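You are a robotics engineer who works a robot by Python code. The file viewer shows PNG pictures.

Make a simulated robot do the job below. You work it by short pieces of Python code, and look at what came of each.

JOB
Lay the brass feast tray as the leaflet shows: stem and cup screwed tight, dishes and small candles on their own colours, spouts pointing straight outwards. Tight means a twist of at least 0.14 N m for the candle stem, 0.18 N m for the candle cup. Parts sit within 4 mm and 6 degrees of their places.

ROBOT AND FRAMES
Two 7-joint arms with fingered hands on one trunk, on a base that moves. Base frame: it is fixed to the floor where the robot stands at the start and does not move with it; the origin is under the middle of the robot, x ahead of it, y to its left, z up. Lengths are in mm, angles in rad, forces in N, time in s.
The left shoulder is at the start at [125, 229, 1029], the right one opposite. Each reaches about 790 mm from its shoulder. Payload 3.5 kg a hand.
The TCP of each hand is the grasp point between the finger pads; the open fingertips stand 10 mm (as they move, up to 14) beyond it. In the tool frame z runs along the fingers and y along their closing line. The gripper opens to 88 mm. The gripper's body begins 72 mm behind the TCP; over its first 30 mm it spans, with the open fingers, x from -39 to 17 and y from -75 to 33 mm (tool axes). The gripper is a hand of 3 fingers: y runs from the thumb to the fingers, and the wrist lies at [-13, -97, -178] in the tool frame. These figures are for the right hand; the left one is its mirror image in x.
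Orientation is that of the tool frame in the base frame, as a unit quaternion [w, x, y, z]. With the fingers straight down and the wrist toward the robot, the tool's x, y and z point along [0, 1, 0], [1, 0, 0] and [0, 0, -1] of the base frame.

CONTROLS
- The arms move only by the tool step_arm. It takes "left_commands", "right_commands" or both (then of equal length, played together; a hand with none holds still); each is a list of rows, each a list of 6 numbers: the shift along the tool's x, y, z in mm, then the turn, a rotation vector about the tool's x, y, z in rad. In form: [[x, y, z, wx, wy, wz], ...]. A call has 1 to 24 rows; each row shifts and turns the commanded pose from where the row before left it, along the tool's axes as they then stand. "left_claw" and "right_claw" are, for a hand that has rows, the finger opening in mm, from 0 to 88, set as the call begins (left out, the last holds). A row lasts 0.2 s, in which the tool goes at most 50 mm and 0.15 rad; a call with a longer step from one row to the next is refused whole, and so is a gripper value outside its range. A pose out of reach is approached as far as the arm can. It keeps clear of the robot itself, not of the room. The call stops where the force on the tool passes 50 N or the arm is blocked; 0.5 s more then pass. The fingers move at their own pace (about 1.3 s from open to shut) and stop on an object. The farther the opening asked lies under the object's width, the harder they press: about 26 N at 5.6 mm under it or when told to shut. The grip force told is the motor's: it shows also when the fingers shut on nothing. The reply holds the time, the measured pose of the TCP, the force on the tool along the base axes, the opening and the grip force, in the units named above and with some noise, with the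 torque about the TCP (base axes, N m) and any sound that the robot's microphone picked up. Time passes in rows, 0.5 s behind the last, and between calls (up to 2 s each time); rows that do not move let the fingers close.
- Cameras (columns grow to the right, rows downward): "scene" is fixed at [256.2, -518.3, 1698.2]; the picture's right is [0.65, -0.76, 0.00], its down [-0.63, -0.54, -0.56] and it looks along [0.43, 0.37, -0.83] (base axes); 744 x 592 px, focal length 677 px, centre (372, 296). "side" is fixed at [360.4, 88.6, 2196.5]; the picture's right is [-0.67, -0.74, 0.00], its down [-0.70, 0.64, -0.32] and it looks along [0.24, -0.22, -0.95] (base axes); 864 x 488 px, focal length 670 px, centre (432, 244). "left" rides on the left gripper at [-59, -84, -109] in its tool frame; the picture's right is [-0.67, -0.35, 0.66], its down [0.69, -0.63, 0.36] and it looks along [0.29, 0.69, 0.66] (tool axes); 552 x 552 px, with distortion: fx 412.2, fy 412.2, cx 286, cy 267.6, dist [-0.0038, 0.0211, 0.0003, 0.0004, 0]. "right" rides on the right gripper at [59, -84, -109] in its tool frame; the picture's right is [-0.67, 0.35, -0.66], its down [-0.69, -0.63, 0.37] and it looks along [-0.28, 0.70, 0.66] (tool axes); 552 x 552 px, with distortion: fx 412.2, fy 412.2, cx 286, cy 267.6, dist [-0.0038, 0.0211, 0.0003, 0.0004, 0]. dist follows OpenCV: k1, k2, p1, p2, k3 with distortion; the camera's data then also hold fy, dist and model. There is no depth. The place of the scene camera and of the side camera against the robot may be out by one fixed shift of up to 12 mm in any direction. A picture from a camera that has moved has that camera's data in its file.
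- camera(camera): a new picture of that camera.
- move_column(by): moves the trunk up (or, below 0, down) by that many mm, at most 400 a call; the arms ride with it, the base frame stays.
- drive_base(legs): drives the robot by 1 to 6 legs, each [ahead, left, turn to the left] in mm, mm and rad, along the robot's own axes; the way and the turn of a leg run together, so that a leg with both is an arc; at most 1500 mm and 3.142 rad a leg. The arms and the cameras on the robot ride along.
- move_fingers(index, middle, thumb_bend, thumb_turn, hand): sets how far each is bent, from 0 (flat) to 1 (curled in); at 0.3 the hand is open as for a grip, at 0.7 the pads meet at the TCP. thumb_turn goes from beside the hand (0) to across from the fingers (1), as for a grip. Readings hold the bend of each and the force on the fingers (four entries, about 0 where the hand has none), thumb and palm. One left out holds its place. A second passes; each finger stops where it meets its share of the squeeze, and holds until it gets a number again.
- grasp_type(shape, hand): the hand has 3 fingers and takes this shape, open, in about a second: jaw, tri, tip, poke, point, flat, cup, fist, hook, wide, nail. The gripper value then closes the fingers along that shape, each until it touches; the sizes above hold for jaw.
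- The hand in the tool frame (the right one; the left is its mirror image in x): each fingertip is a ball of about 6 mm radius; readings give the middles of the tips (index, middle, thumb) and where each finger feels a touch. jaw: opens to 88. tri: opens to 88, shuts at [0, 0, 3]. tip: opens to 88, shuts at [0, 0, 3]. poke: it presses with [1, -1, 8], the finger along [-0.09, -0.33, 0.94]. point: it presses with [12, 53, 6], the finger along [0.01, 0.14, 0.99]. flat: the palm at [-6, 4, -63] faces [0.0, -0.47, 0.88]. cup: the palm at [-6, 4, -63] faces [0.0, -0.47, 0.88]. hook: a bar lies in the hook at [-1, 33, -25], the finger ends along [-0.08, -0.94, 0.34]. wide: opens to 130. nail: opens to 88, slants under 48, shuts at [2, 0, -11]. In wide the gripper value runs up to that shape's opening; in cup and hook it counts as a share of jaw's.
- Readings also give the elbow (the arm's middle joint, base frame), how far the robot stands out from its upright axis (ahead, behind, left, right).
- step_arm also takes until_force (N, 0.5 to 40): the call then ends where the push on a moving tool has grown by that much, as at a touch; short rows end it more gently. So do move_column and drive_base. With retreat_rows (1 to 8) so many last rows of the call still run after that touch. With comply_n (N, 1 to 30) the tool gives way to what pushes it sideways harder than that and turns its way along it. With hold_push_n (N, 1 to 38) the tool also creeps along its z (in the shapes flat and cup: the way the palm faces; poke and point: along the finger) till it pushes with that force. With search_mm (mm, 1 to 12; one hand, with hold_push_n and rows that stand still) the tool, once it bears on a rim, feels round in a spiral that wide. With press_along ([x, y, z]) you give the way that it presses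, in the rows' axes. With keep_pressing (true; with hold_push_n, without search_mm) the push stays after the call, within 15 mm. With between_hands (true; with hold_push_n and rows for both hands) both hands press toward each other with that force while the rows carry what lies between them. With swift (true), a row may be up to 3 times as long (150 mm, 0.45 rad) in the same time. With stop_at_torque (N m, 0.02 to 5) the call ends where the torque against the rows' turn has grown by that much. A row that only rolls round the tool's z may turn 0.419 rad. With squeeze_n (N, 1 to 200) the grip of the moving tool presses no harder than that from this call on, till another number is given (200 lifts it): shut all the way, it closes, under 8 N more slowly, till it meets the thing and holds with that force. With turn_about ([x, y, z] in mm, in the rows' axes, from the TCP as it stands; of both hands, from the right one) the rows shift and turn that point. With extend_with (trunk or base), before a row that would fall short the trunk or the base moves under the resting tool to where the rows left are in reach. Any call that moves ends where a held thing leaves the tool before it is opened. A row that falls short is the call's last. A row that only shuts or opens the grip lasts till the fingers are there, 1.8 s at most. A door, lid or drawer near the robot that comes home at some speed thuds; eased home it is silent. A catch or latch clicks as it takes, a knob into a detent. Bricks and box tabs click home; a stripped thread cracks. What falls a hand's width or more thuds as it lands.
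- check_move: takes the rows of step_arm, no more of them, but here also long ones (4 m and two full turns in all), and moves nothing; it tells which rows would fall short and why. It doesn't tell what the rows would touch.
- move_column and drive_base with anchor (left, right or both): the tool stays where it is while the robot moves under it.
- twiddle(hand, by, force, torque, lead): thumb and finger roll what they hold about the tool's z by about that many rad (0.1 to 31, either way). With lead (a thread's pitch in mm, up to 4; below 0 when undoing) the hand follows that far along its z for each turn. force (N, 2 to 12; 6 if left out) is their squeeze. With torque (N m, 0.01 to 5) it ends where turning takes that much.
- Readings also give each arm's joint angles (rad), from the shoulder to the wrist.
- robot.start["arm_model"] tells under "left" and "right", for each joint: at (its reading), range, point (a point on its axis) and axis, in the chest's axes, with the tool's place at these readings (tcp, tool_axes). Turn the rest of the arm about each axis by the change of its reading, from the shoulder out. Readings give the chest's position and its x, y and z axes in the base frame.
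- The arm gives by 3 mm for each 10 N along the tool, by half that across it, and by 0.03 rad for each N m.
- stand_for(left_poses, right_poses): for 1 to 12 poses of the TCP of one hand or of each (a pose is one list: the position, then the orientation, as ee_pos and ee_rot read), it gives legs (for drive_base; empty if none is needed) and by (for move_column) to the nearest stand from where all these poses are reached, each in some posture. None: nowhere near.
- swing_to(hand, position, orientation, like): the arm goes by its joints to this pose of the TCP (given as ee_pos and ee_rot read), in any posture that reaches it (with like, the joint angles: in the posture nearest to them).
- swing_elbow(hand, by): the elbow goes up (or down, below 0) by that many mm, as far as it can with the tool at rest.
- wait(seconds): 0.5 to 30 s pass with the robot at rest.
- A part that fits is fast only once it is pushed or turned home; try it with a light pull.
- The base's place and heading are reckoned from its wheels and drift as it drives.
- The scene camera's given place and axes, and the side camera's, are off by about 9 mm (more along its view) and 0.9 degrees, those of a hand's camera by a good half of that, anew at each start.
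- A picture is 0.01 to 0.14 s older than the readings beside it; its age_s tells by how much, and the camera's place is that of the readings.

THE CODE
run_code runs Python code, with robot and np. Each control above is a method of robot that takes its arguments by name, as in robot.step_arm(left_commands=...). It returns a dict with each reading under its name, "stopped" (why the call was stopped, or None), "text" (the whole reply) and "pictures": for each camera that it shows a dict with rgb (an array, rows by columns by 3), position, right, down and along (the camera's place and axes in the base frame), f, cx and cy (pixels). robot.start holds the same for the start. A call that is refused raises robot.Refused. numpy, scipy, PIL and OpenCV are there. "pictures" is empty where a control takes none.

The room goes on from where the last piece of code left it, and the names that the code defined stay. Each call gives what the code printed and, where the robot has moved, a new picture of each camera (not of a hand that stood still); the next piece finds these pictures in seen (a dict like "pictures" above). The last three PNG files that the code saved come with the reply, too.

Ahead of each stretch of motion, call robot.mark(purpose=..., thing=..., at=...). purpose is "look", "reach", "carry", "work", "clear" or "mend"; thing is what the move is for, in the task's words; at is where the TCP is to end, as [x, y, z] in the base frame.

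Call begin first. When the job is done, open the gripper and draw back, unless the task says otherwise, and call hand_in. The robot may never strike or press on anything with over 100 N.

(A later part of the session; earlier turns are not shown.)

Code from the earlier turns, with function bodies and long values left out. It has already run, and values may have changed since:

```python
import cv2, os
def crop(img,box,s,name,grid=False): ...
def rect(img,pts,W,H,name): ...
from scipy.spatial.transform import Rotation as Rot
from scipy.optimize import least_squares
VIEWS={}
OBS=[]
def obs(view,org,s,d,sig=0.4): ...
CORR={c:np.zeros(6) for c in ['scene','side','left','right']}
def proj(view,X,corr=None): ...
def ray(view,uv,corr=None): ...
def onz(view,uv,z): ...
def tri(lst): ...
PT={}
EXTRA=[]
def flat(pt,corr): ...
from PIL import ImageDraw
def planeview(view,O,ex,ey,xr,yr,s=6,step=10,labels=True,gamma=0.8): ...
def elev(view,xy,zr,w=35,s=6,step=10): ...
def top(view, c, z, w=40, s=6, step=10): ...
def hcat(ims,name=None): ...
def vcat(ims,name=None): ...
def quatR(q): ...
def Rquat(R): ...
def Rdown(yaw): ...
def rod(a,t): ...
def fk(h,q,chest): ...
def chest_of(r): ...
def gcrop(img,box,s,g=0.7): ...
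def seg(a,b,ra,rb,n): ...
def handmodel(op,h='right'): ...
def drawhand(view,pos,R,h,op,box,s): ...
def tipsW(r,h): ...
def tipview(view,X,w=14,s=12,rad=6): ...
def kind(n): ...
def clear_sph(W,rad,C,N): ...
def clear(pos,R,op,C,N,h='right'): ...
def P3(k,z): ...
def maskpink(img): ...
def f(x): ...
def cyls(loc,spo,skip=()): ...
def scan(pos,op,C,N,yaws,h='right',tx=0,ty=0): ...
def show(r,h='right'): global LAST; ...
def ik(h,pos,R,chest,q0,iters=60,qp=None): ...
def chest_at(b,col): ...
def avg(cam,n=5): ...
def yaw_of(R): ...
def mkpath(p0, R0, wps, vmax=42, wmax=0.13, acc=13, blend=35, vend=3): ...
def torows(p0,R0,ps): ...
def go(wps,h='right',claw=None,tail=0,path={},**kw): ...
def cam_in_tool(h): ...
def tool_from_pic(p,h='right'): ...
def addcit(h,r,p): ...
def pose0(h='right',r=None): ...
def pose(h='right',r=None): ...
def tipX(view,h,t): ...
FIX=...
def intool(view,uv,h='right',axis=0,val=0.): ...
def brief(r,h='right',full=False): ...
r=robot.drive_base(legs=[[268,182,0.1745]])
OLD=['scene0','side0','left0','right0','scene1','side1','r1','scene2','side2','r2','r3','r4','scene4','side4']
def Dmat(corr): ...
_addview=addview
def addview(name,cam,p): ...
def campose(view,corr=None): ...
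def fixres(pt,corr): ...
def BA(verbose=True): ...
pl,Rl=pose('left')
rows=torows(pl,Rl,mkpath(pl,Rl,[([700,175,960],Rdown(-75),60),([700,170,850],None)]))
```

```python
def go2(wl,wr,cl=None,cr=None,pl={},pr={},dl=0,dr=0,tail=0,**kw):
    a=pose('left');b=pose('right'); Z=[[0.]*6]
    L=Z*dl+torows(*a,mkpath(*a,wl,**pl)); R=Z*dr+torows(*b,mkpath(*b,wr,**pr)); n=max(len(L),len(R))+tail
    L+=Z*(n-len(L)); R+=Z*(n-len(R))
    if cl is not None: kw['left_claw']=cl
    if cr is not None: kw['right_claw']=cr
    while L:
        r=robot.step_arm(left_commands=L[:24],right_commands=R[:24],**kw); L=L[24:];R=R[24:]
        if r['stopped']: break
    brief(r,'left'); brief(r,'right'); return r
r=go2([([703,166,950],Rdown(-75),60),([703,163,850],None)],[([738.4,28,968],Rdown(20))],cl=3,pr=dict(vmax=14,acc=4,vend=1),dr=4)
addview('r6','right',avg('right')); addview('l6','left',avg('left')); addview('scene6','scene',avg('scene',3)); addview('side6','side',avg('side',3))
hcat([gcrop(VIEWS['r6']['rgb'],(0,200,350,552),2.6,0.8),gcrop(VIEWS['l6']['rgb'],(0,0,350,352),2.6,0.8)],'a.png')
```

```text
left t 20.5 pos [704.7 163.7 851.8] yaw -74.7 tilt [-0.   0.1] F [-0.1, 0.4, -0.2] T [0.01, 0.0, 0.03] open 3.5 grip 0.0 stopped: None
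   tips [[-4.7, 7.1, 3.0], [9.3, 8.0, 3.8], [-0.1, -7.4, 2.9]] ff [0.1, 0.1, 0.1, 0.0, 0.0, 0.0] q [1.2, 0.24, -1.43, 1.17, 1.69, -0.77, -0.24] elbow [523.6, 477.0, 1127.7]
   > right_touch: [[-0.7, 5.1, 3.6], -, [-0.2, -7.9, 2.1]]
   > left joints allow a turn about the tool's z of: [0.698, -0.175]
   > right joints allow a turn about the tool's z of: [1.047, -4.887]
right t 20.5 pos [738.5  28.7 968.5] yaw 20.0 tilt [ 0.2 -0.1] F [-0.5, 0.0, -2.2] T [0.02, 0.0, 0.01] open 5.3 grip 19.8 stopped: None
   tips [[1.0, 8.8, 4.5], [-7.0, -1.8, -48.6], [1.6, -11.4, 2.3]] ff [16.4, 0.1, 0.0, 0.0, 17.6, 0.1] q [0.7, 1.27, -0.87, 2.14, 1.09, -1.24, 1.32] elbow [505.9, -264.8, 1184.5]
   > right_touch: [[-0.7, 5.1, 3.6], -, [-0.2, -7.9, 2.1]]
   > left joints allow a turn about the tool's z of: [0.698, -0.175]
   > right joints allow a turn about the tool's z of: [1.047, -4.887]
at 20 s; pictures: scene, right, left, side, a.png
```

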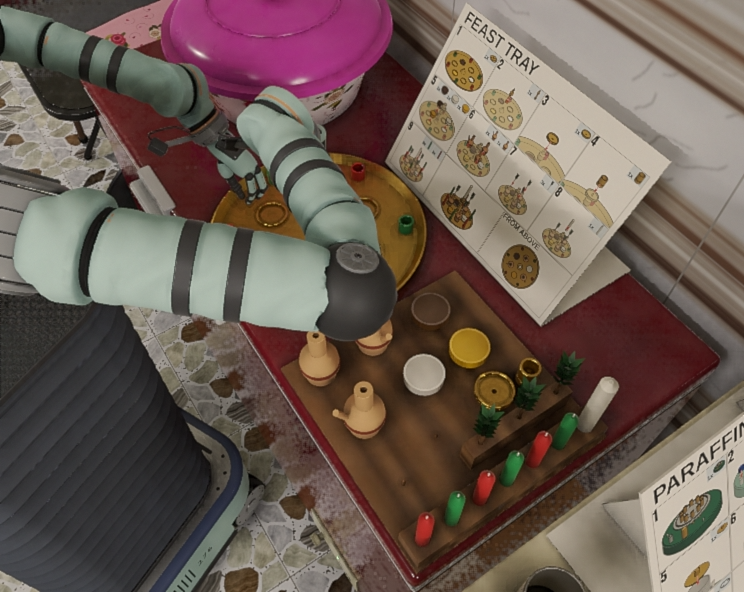

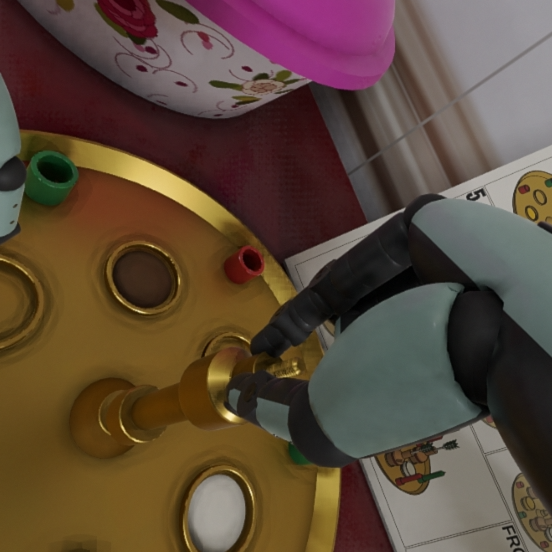

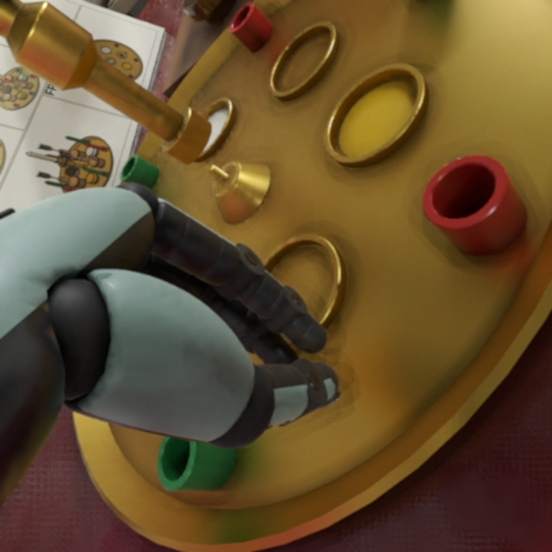

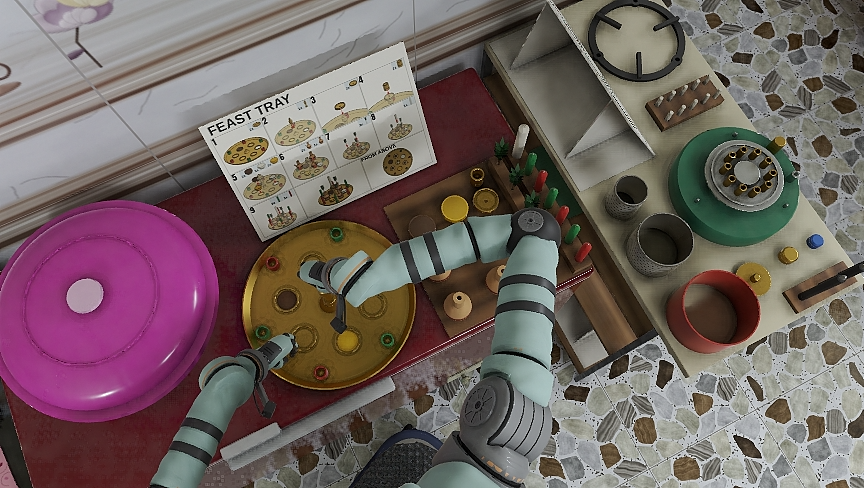

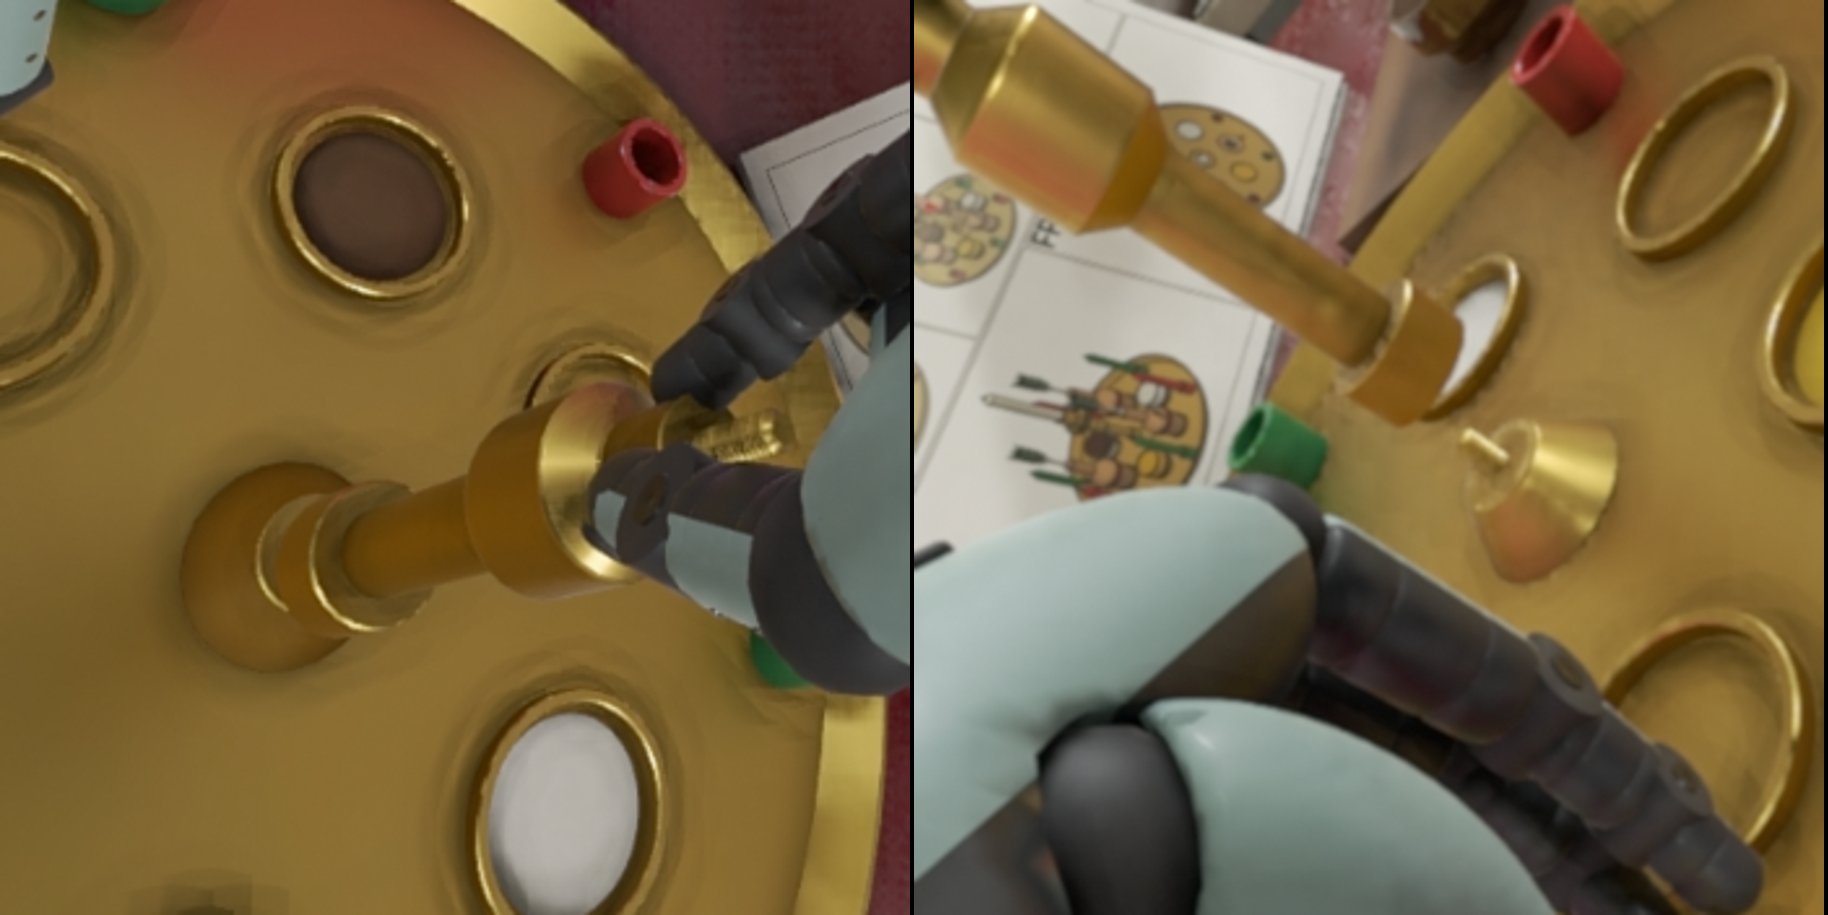

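```python
def sample(view,X):
    V=VIEWS[view]; uv=proj(V,X).astype(np.float32)-0.5
    return cv2.remap(np.asarray(V['rgb'],np.float32),uv[...,0],uv[...,1],cv2.INTER_LINEAR)
def fitc(view,c,z,r0,r1,rng=4,arc=(0,360)):
    # centre that makes the radial profile sharpest
    th=np.radians(np.linspace(arc[0],arc[1],72,endpoint=False)); rr=np.arange(r0,r1,0.25)
    ring=np.stack([rr[:,None]*np.cos(th),rr[:,None]*np.sin(th),0*rr[:,None]*th],-1)
    def sc(x,y):
        g=np.diff(np.sqrt(sample(view,ring+[x,y,z])+5),axis=0); g=np.clip(g,-.35,.35); return (g.mean(1)**2).sum()
    best=np.array(c[:2],float)
    for st,n in((1,int(rng)),(0.3,3),(0.1,3)):
        cand=[best+st*np.array([i,j]) for i in range(-n,n+1) for j in range(-n,n+1)]; best=cand[int(np.argmax([sc(*k) for k in cand]))]
    return np.array([best[0],best[1],z])
def topc(view,c,rads,w=None,s=6,z=None):
    z=c[2] if z is None else z; w=w or max(rads)+6; im=top(view,c,z,w,s,0); d=ImageDraw.Draw(im)
    for r_ in rads:
        for a in range(0,360,20): d.arc([(w-r_)*s,(w-r_)*s,(w+r_)*s,(w+r_)*s],a,a+7,fill='cyan')
    d.line([w*s-4,w*s,w*s+4,w*s],fill='cyan'); d.line([w*s,w*s-4,w*s,w*s+4],fill='cyan'); d.text((2,2),view+' %.1f %.1f %.1f'%(c[0],c[1],z),fill='yellow'); return im
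FR={'G':(7,15,[9.6,13]),'R':(7,15,[9.6,13]),'r':(19,29,[24]),'d':(25,32,[29]),'j':(3,14,[4.5,12]),'p':(2,6,[3.5,27.5]),'c':(9,17,[11.5,15])}
def autoobs(view,names,sig=0.6,add=True,s=4):
    ims=[]
    for k in names:
        a,b,rads=FR[k[0]]; c=fitc(view,PT[k],PT[k][2],a,b); ims.append(topc(view,c,rads,s=s,w=33)); print(view,k,(c-PT[k])[:2],end=' | ')
        if add:
            OBS[:]=[o for o in OBS if not(o[0]==view and o[1]==k)]; OBS.append((view,k,proj(view,c),sig))
    print(); return hcat(ims)
a=autoobs('r6',['G1','R1','rB','rW']); b=autoobs('r5',['G1','R1','G2','rB','rW']); c=autoobs('l6',['R2','R3','G2','rY','rWY'])
vcat([a,b,c],'a.png')
```

```text
r6 G1 [1.8 2.8] | r6 R1 [2.6 1.9] | r6 rB [3.4 2.6] | r6 rW [2.1 1.5] | 
r5 G1 [0.1 0. ] | r5 R1 [ 0.7 -0.5] | r5 G2 [ 0.8 -0.8] | r5 rB [1.5 0. ] | r5 rW [ 0.5 -0.5] | 
l6 R2 [1.3 5.2] | l6 R3 [1.9 5.2] | l6 G2 [1.5 5.2] | l6 rY [1.7 4.7] | l6 rWY [2.  3.9] |
at 20 s; pictures: a.png
```

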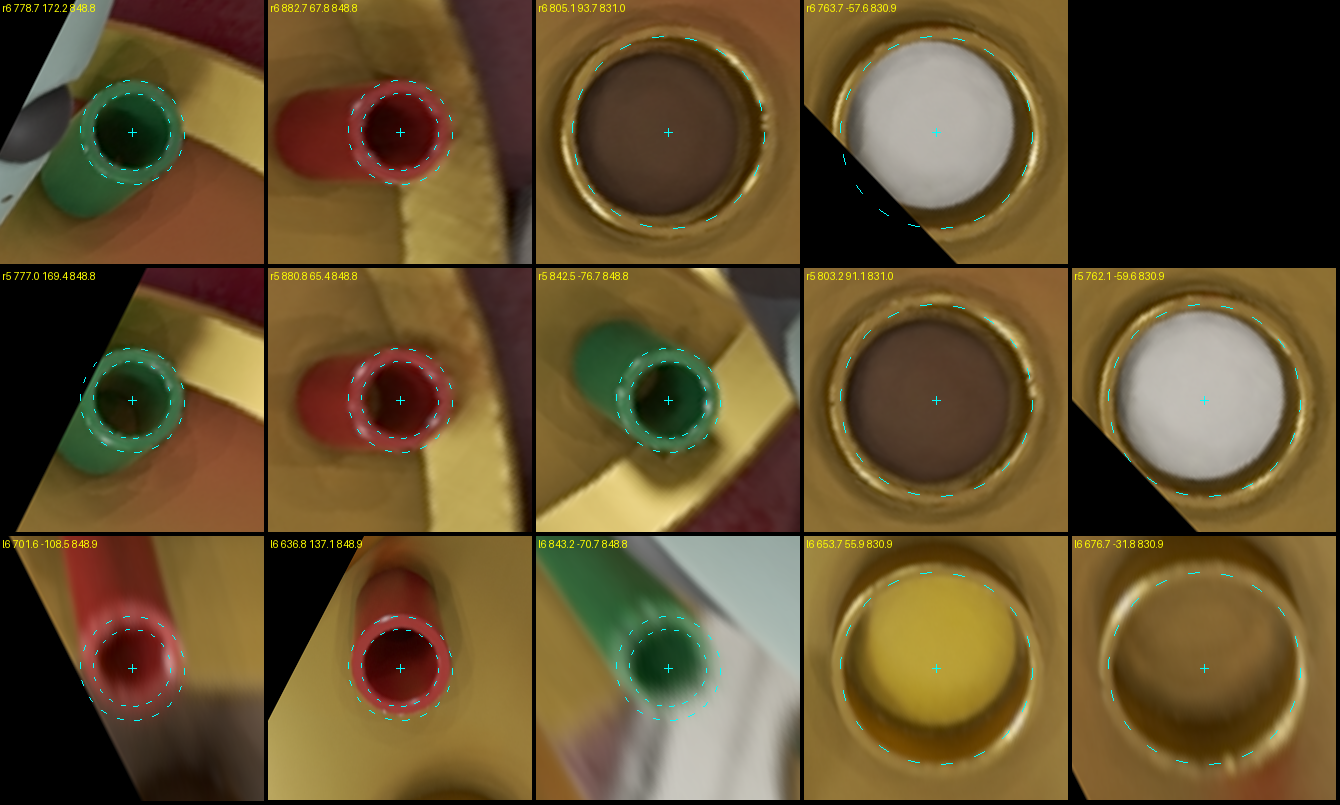

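```python
import inspect
def autoobs(view,names,sig=0.6,add=True,s=4,rng=4):
    ims=[]
    for k in names:
        a,b,rads=FR[k[0]]; c=fitc(view,PT[k],PT[k][2],a,b,rng); ims.append(topc(view,c,rads,s=s,w=33)); print(view,k,(c-PT[k])[:2],end=' | ')
        if add:
            OBS[:]=[o for o in OBS if not(o[0]==view and o[1]==k)]; OBS.append((view,k,proj(view,c),sig))
    print(); return hcat(ims)
c=autoobs('l6',['R2','R3','G2','rY','rWY'],rng=10)
obs('l6',(0,0),2.6,dict(stud=(1467-914,433)),0.6)
VS=np.array([1.2,1.2,1.0,.002,.002,.002])
def BA(verbose=True):
    cnt={}
    for o in OBS: cnt.setdefault(o[1],set()).add(o[0])
    names=sorted(k for k in cnt if len(cnt[k])>1)
    X0=[PT[n] if n in PT else tri([(o[0],o[2]) for o in OBS if o[1]==n]) for n in names]
    byv={}
    for o in OBS:
        if o[1] in names: byv.setdefault(o[0],[]).append(o)
    SG={c:np.array([7,7,9,.01,.01,.01]) if c in('scene','side') else np.array([3,3,5,.0055,.0055,.0055]) for c in['scene','side','left','right']}
    SG['D']=np.array([15,15,.02])
    for v in byv:
        if VIEWS[v]['cam'] in('left','right'): SG['v_'+v]=VS
    keys=list(SG); idx=np.cumsum([0]+[len(SG[k]) for k in keys]); nc=idx[-1]
    arr={v:([names.index(o[1]) for o in os_],np.array([o[2] for o in os_]),np.array([o[3] for o in os_])[:,None]) for v,os_ in byv.items()}
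    def un(x): return {k:x[idx[i]:idx[i+1]]*SG[k] for i,k in enumerate(keys)},x[nc:].reshape(-1,3)
    def res(x):
        corr,X=un(x); r=[((proj(v,X[i],corr)-uv)/sg).ravel() for v,(i,uv,sg) in arr.items()]+[x[:nc]]
        pt=dict(zip(names,X))
        for e in EXTRA: r.append(np.ravel(e(pt,corr)))
        return np.concatenate(r)
    x0=np.concatenate([CORR.get(k,0*SG[k])/SG[k] for k in keys]+[np.ravel(X0)])
    s=least_squares(res,x0,loss='soft_l1',f_scale=2,max_nfev=25)
    corr,X=un(s.x); CORR.update(corr); PT.update(dict(zip(names,X)))
    if verbose:
        for c in['scene','side','left','right']: print(c,CORR[c][:3],np.degrees(CORR[c][3:]).round(2).tolist())
        print('D',CORR['D'][:2],np.degrees(CORR['D'][2]).round(2),'rms',np.sqrt(np.mean(s.fun**2)).round(2),{k[2:]:CORR[k][:3].round(1).tolist() for k in keys if k[:2]=='v_'})
        for v,os_ in byv.items():
            for o in os_:
                e=proj(v,PT[o[1]])-o[2]
                if np.linalg.norm(e)>2.8*o[3]: print('  big',v,o[1],e)
    return s
s=BA()
TC=np.mean([PT[k] for k in['G1','G2','G3','R1','R2','R3']],0); print(TC,PT['stud'],np.mean([PT[k] for k in['rB','rP','rW','rWY','rY','rYB']],0))
print([round(np.linalg.norm((PT[k]-TC)[:2]),1) for k in['G1','G2','G3','R1','R2','R3','rB','rP','rW','rWY','rY','rYB']])
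c.save('b.png')
hcat([elev('l6',PT['stud'],(815,985),28,7,5),elev('r6',PT['stud'],(815,985),28,7,5)],'a.png')
```

```text
l6 R2 [0.9 8.1] | l6 R3 [2. 6.] | l6 G2 [1.2 6.6] | l6 rY [1.7 4.7] | l6 rWY [2.  3.9] | 
scene [ 2.1 -0.4 -8.6] [-0.04, -0.7, -0.4]
side [ 1.8  4.2 -1.3] [-0.32, 0.04, -0.28]
left [-2.8 -2.4  9.3] [0.3, -0.02, -0.15]
right [ 4.4 -4.8  6.3] [0.52, 0.19, 0.36]
D [1.5 1.2] 0.16 rms 0.62 {'left0': [0.1, 0.7, 0.1], 'right0': [-0.2, 0.4, 0.2], 'r1': [0.3, -0.2, -0.0], 'r2': [0.2, -0.7, -0.0], 'r4': [0.1, 0.5, -0.0], 'r5': [0.5, 1.4, 0.3], 'r6': [-0.4, -0.4, -0.4], 'l6': [-0.1, -0.9, 0.2]}
  big side0 stem [ 0.6 -1. ]
  big r4 dW [ 0.1 -2. ]
[740.5  30.  847.5] [739.7  29.8 852.8] [740.3  29.7 830.3]
[np.float64(146.9), np.float64(147.1), np.float64(146.3), np.float64(146.6), np.float64(147.2), np.float64(147.3), np.float64(89.9), np.float64(90.2), np.float64(90.4), np.float64(90.7), np.float64(89.9), np.float64(89.9)]
at 20 s; pictures: b.png, a.png
```

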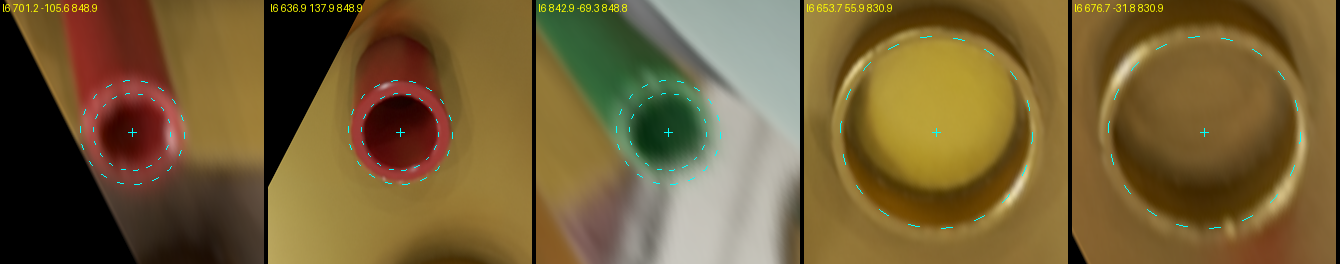

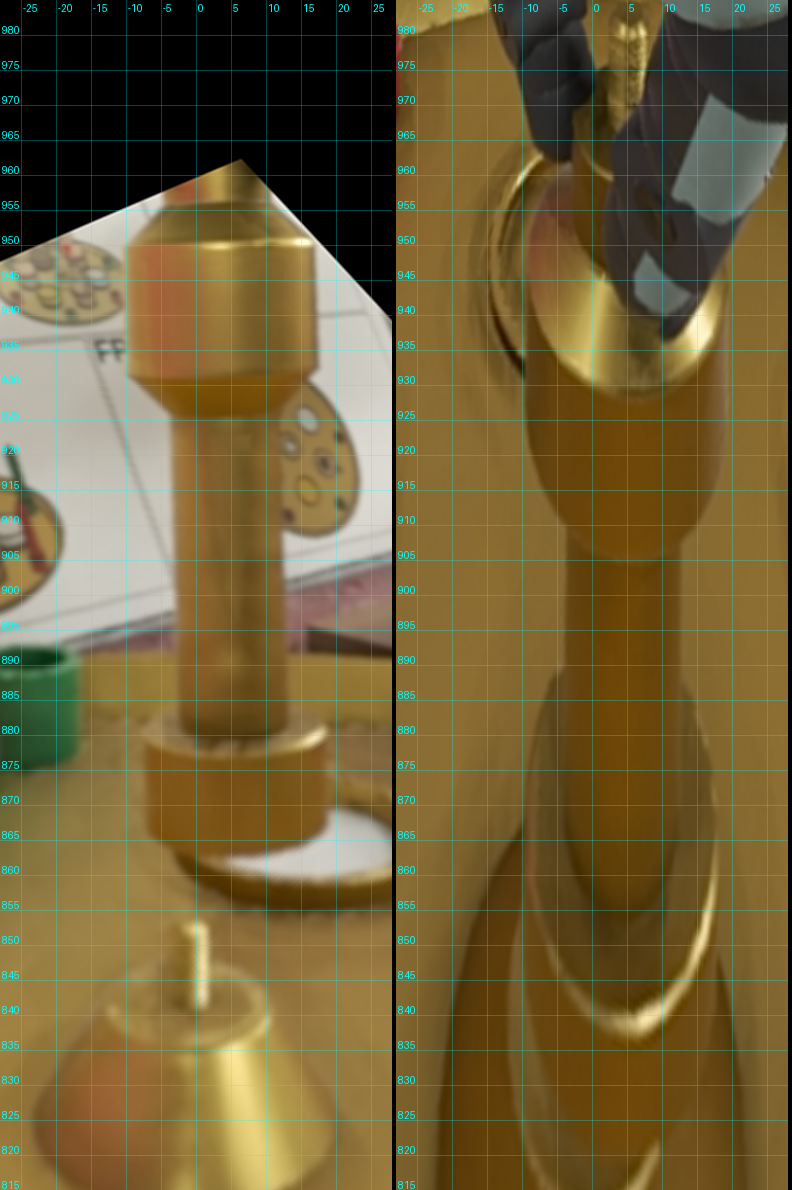

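```python
robot.mark(purpose="work",thing="brass tray (hold it down)",at=[704,164,835])
r=robot.step_arm(left_commands=[[0,0,5,0,0,0],[0,0,4,0,0,0]]+[[0]*6]*6,hold_push_n=9,keep_pressing=True); brief(r,'left')
robot.mark(purpose="carry",thing="candle stem",at=[740.5,32.6,950])
p,R=pose(); Rn=Rot.from_rotvec([-0.016,-0.0445,0]).as_matrix()@R
r=go([(p+[1.96,3.98,-8],Rn)],path=dict(vmax=5,wmax=0.02,acc=3,vend=1),tail=1)
def look(tag,cams=('right','left'),n=4):
    for c in cams: addview({'right':'r','left':'l','scene':'sc','side':'sd'}[c]+tag,c,avg(c,n))
look('7')
hcat([elev('l7',TC,(815,985),28,7,5),elev('r7',TC,(815,985),28,7,5)],'a.png')
```

```text
left t 22.2 pos [704.6 163.1 835.8] yaw -74.7 tilt [0.  0.1] F [-1.6, 0.6, 9.9] T [0.11, 0.08, -0.01] open 3.5 grip 0.1 stopped: None
   tips [[-4.7, 7.1, 3.0], [9.3, 8.0, 3.8], [-0.2, -8.3, 2.2]] ff [0.3, 0.2, 0.1, 0.0, 9.2, 0.0] q [1.16, 0.21, -1.42, 1.11, 1.7, -0.76, -0.3] elbow [522.7, 472.1, 1113.4]
   > left_mean force: [-0.31, 1.04, 7.94]
   > left_still pressing with: 9
   > left_touch: [-, -, [-3.2, -11.1, 10.2]]
   > right_mean force: [-0.11, 0.02, -2.36]
   > right_touch: [[-0.3, 5.8, 4.4], -, [-0.5, -7.8, 2.4]]
   > left joints allow a turn about the tool's z of: [0.524, -0.175]
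right t 24.2 pos [740.2  33.4 959.1] yaw 20.0 tilt [ 2.5 -0.8] F [0.0, 0.2, -1.9] T [0.05, 0.01, 0.0] open 5.3 grip 20.0 stopped: None
   tips [[1.0, 8.8, 4.5], [-7.0, -1.8, -48.6], [1.6, -11.4, 2.3]] ff [16.2, 0.1, 0.0, 0.0, 17.5, 0.0] q [0.68, 1.23, -0.88, 2.14, 1.01, -1.25, 1.34] elbow [510.9, -259.5, 1168.9]
   > left_still pressing with: 9
   > left_touch: [-, -, [-3.1, -10.1, 10.4]]
   > right_touch: [[0.5, 5.6, 3.9], -, [-0.2, -8.3, 2.1]]
   > right joints allow a turn about the tool's z of: [1.047, -4.887]
at 24 s; pictures: scene, right, left, side, a.png
```

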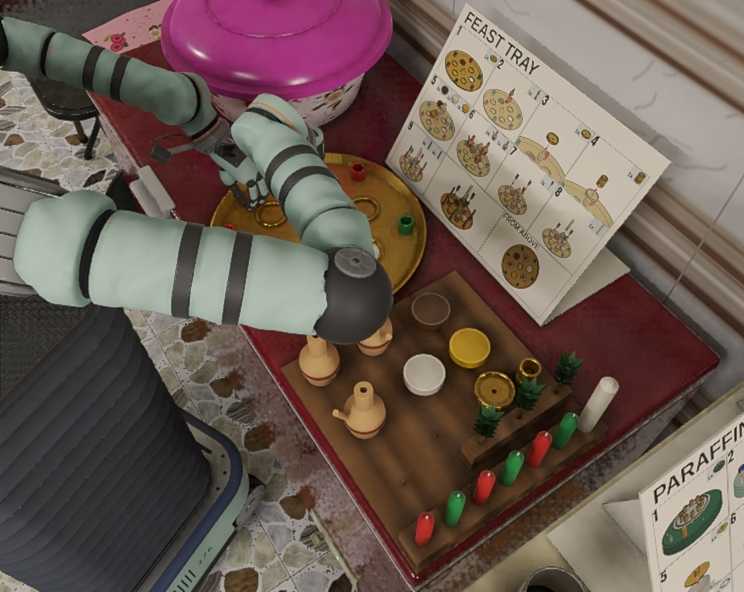

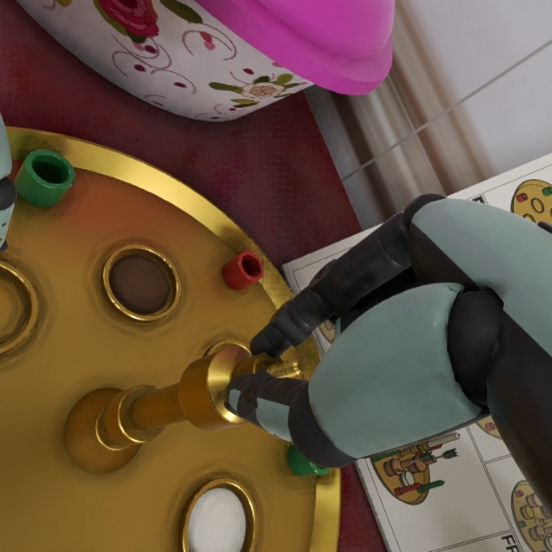

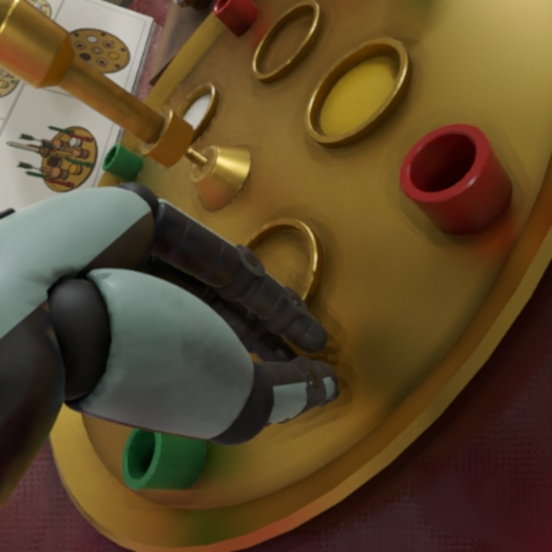

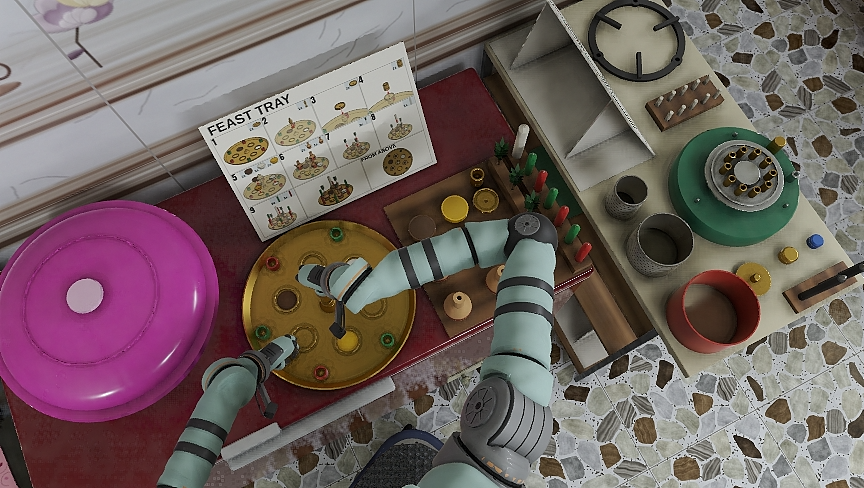

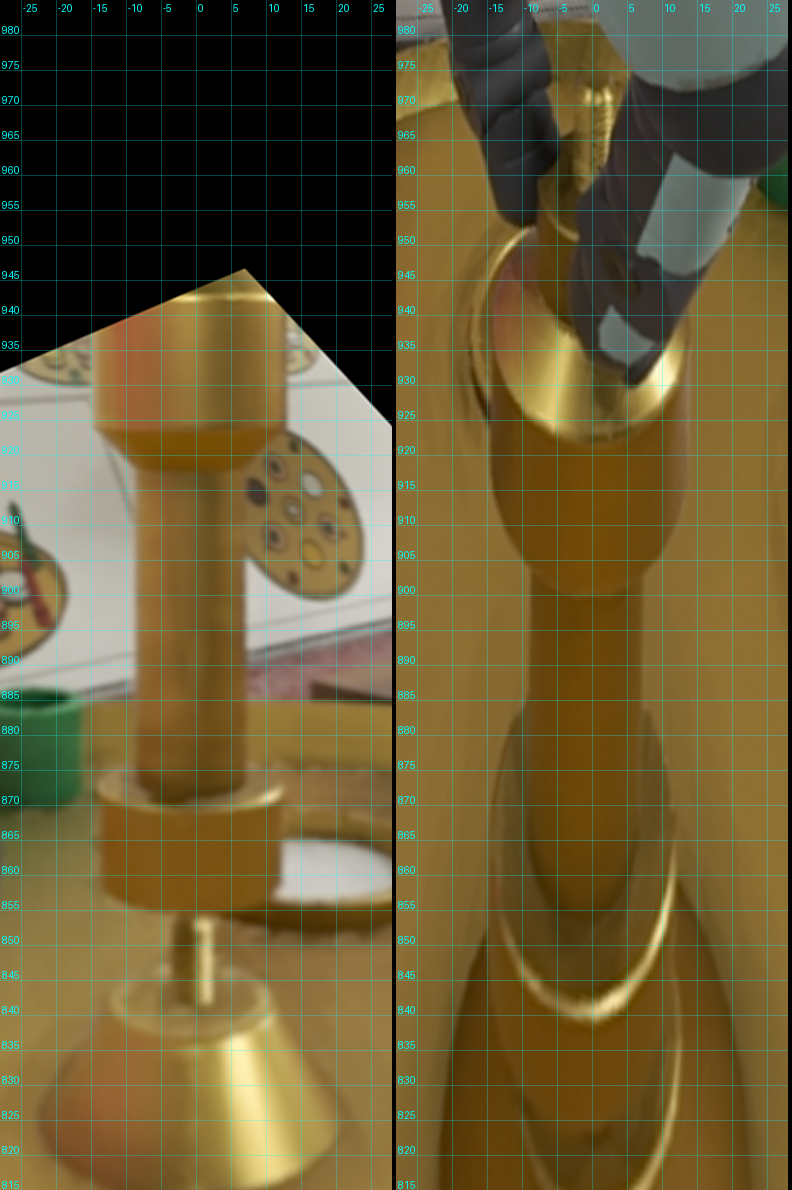

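```python
def shift(steps,h='right',**kw):
    p,R=pose(h); rows=[[float(x) for x in np.r_[R.T@np.array(d,float),0,0,0]] for d in steps]
    r=robot.step_arm(**{h+'_commands':rows},**kw); brief(r,h); return r
r=shift([[0.5,-1.3,-1]]+[[0,0,-1.5]]*10,until_force=4)
look('8')
hcat([elev('l8',TC,(815,945),28,7,5),elev('r8',TC,(815,985),28,7,5)],'a.png')
```

```text
right t 26.1 pos [741.5  32.5 955.1] yaw 20.1 tilt [ 2.6 -0.7] F [0.2, -0.3, -0.5] T [-0.06, 0.04, -0.01] open 5.3 grip 20.3 stopped: stopped in row 7 (right hand): the force on the tool changed by as much as was asked; the commanded pose now lies on the row's line, as far along as the tool got
   tips [[1.0, 8.2, 4.2], [-7.0, -1.8, -48.6], [1.3, -11.2, 2.3]] ff [16.3, 0.0, 0.0, 0.0, 17.8, 0.0] q [0.67, 1.23, -0.88, 2.13, 0.99, -1.24, 1.34] elbow [507.2, -261.1, 1170.1]
   > left_still pressing with: 9
   > left_touch: [[-8.0, 8.7, 9.8], -, [-3.1, -12.4, 9.6]]
   > right_touch: [[0.0, 6.1, 4.1], -, [0.3, -7.8, 1.8]]
   > right joints allow a turn about the tool's z of: [1.047, -4.887]
   > stopped in row 7 (right hand): the force on the tool changed by as much as was asked; the commanded pose now lies on the row's line, as far along as the tool got
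at 26 s; pictures: scene, right, side, a.png
```

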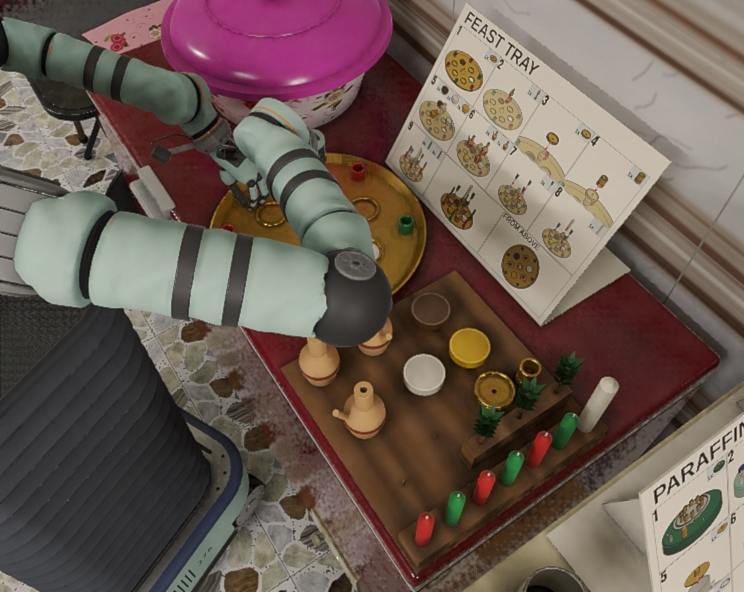

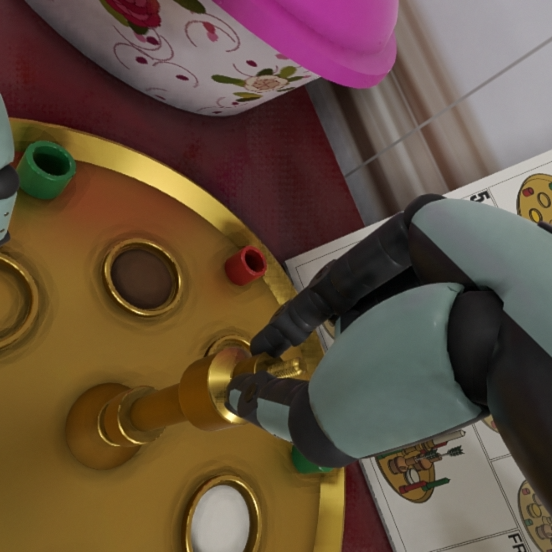

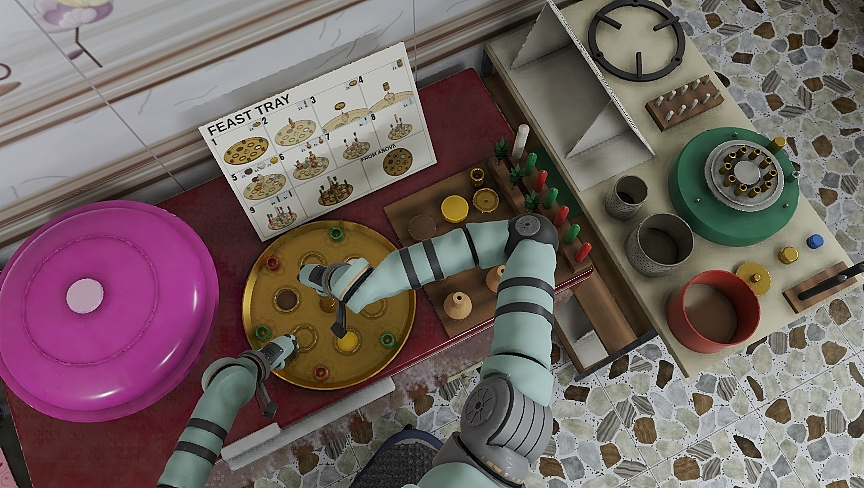

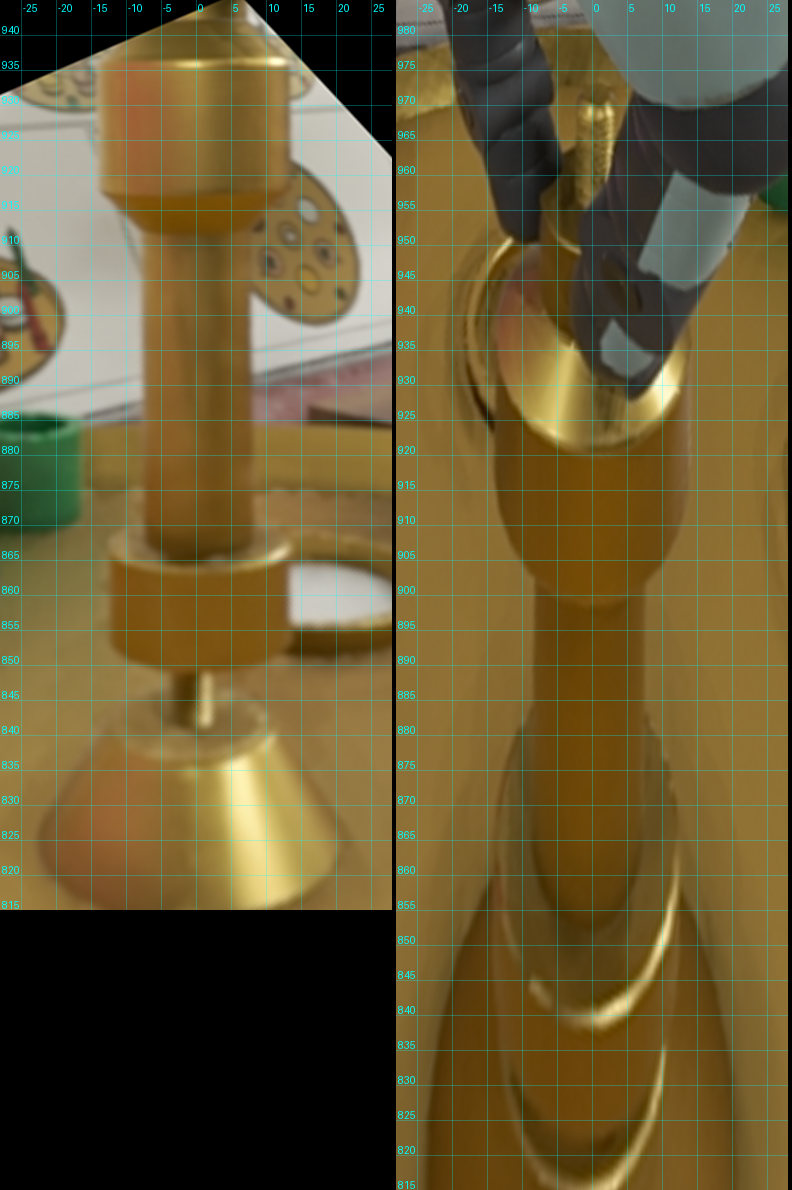

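```python
r=shift([[0.45,0.3,0],[0.45,0.3,0]]+[[0,0,0]]*5,hold_push_n=4)
look('9')
hcat([elev('l9',TC,(815,945),28,7,5),elev('r9',TC,(815,985),28,7,5)],'a.png')
```

```text
right t 27.8 pos [740.5  30.7 953.2] yaw 20.0 tilt [ 2.5 -0.8] F [0.4, 0.9, 2.2] T [-0.02, 0.04, -0.02] open 5.8 grip 19.8 stopped: None
   tips [[0.4, 8.1, 2.5], [-7.0, -1.8, -48.6], [1.1, -12.7, 2.1]] ff [16.9, 0.0, 0.0, 0.0, 18.9, 0.1] q [0.67, 1.23, -0.88, 2.12, 0.99, -1.24, 1.33] elbow [506.4, -255.6, 1170.0]
   > left_mean force: [-0.78, 1.03, 9.92]
   > left_still pressing with: 9
   > left_touch: [-, -, [-2.7, -11.5, 10.2]]
   > right_mean force: [-0.26, -0.06, 1.98]
   > right_touch: [[-0.2, 4.7, 2.1], -, [-2.2, -9.7, 3.8]]
   > right joints allow a turn about the tool's z of: [1.047, -4.887]
at 28 s; pictures: scene, side, a.png
```

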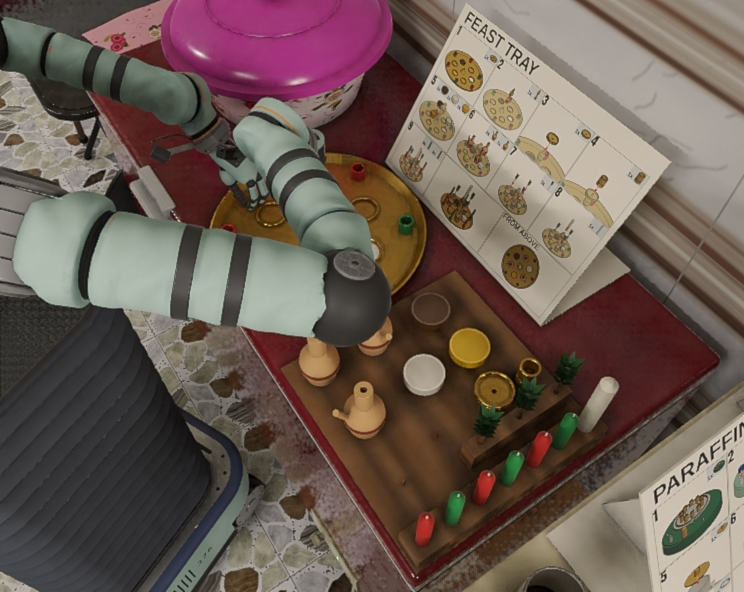

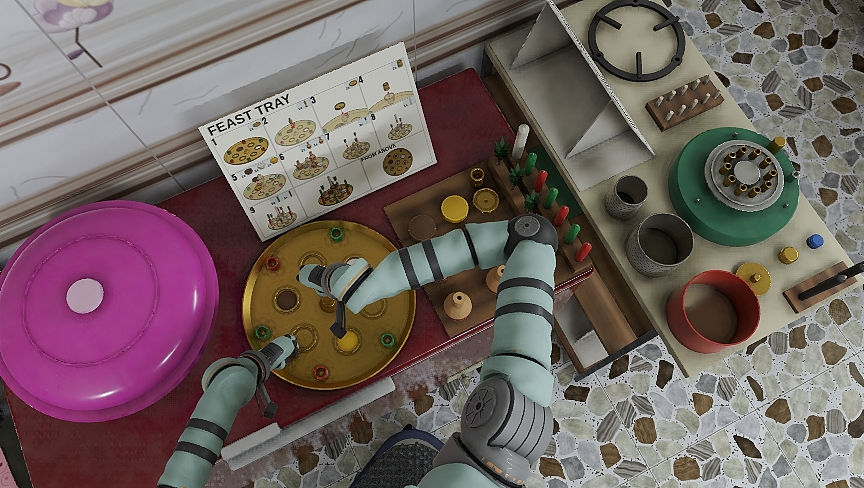

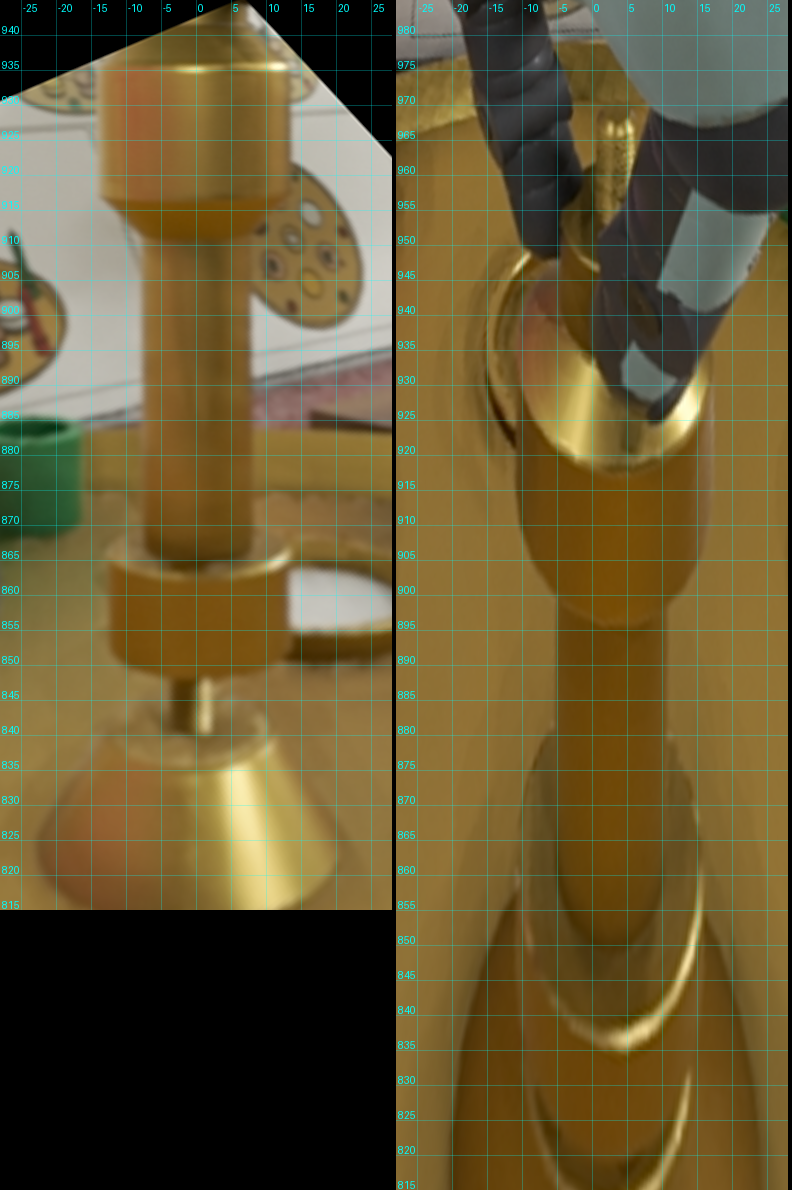

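```python
r=shift([[0.2,0.1,1.8],[0,0,1.2],[0,0,0]])
look('10')
hcat([elev('l10',TC,(815,945),28,7,5),elev('r10',TC,(815,945),28,7,5)],'a.png')
```

```text
right t 29.5 pos [741.8  31.3 955.2] yaw 20.0 tilt [ 2.6 -0.8] F [0.6, 0.1, -1.7] T [0.04, -0.02, 0.01] open 5.8 grip 20.2 stopped: None
   tips [[0.4, 8.1, 2.5], [-7.0, -1.8, -48.6], [1.1, -12.7, 2.1]] ff [16.4, 0.1, 0.0, 0.0, 17.7, 0.0] q [0.67, 1.23, -0.88, 2.13, 1.0, -1.23, 1.33] elbow [507.6, -261.3, 1172.4]
   > left_still pressing with: 9
   > left_touch: [-, -, [-0.6, -2.2, 4.0]]
   > right_touch: [[0.3, 5.2, 2.8], -, [-1.1, -9.3, 2.6]]
   > right joints allow a turn about the tool's z of: [1.047, -4.887]
at 30 s; pictures: scene, side, a.png
```

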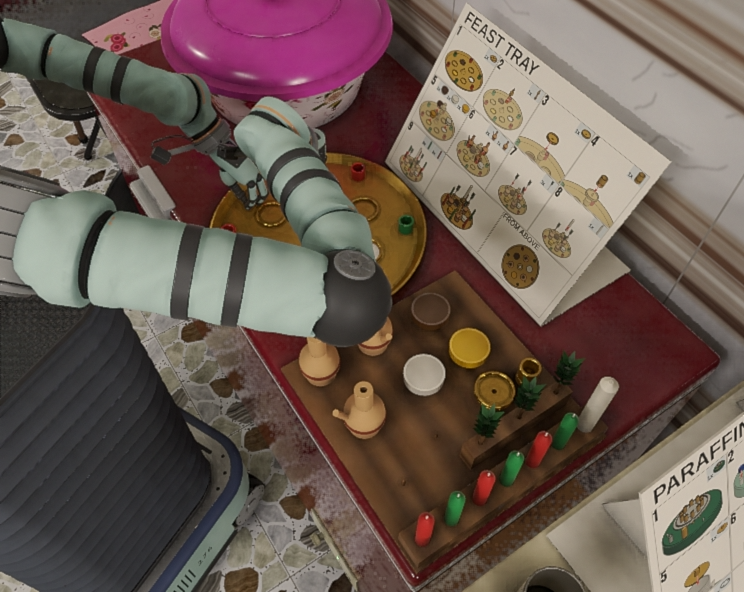

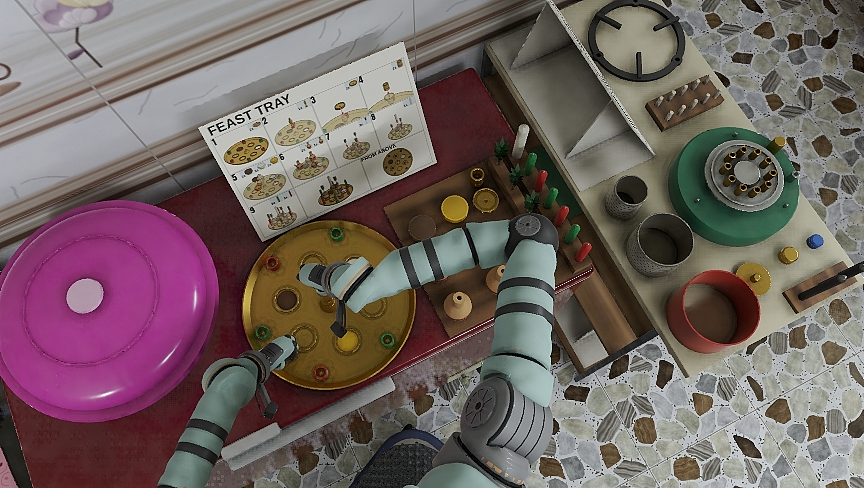

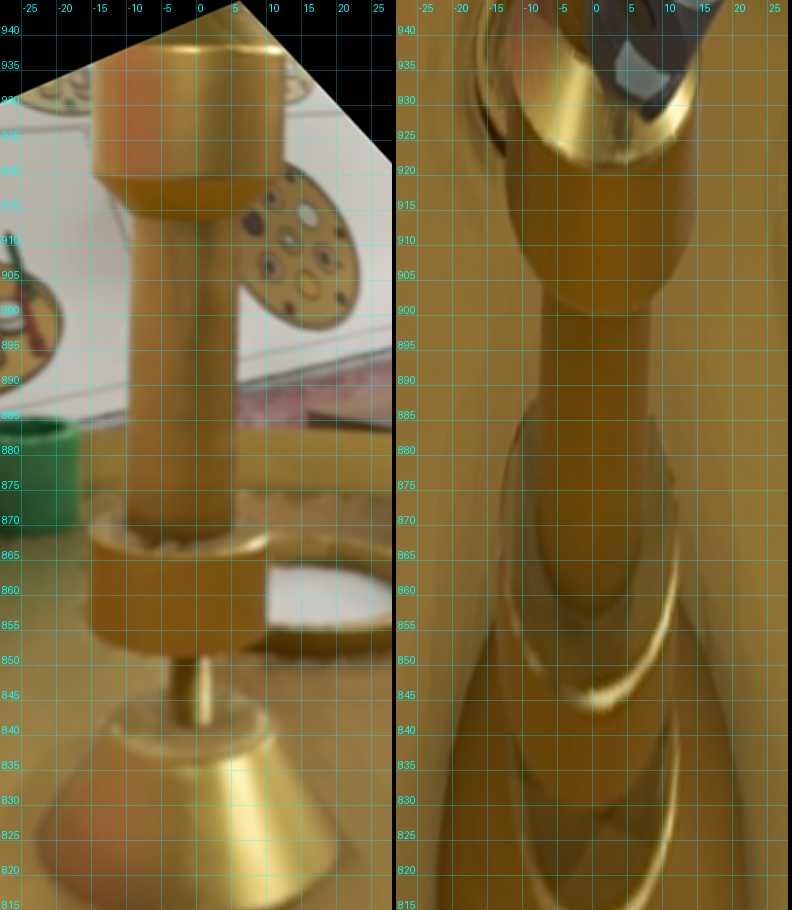

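```python
def nudge(d,w=(0,0,0),h='right',n=2,tail=1,**kw):
    p,R=pose(h); rows=[[float(x) for x in np.r_[R.T@np.array(d,float)/n,R.T@np.array(w,float)/n]]]*n+[[0.]*6]*tail
    r=robot.step_arm(**{h+'_commands':rows},**kw); brief(r,h); return r
r=nudge([-0.9,1.4,0],[-0.015,0.009,0])
look('11')
hcat([elev('l11',TC,(815,945),28,7,5),elev('r11',TC,(815,945),28,7,5)],'a.png')
```

```text
right t 31.4 pos [743.   33.  954.6] yaw 20.0 tilt [ 2.  -1.5] F [1.0, -1.2, -2.3] T [0.0, 0.01, 0.03] open 5.8 grip 20.2 stopped: None
   tips [[0.4, 8.1, 2.5], [-7.0, -1.8, -48.6], [1.1, -12.7, 2.1]] ff [16.3, 0.1, 0.1, 0.0, 17.6, 0.1] q [0.69, 1.22, -0.89, 2.13, 1.01, -1.27, 1.34] elbow [510.3, -255.8, 1170.9]
   > left_still pressing with: 9
   > left_touch: [[-6.0, 3.3, 6.6], [5.7, 4.1, 7.4], [-2.1, -3.7, 7.0]]
   > right_touch: [[-0.6, 5.2, 3.4], -, [-1.3, -8.8, 2.0]]
   > right joints allow a turn about the tool's z of: [1.047, -4.887]
at 31 s; pictures: scene, side, a.png
```

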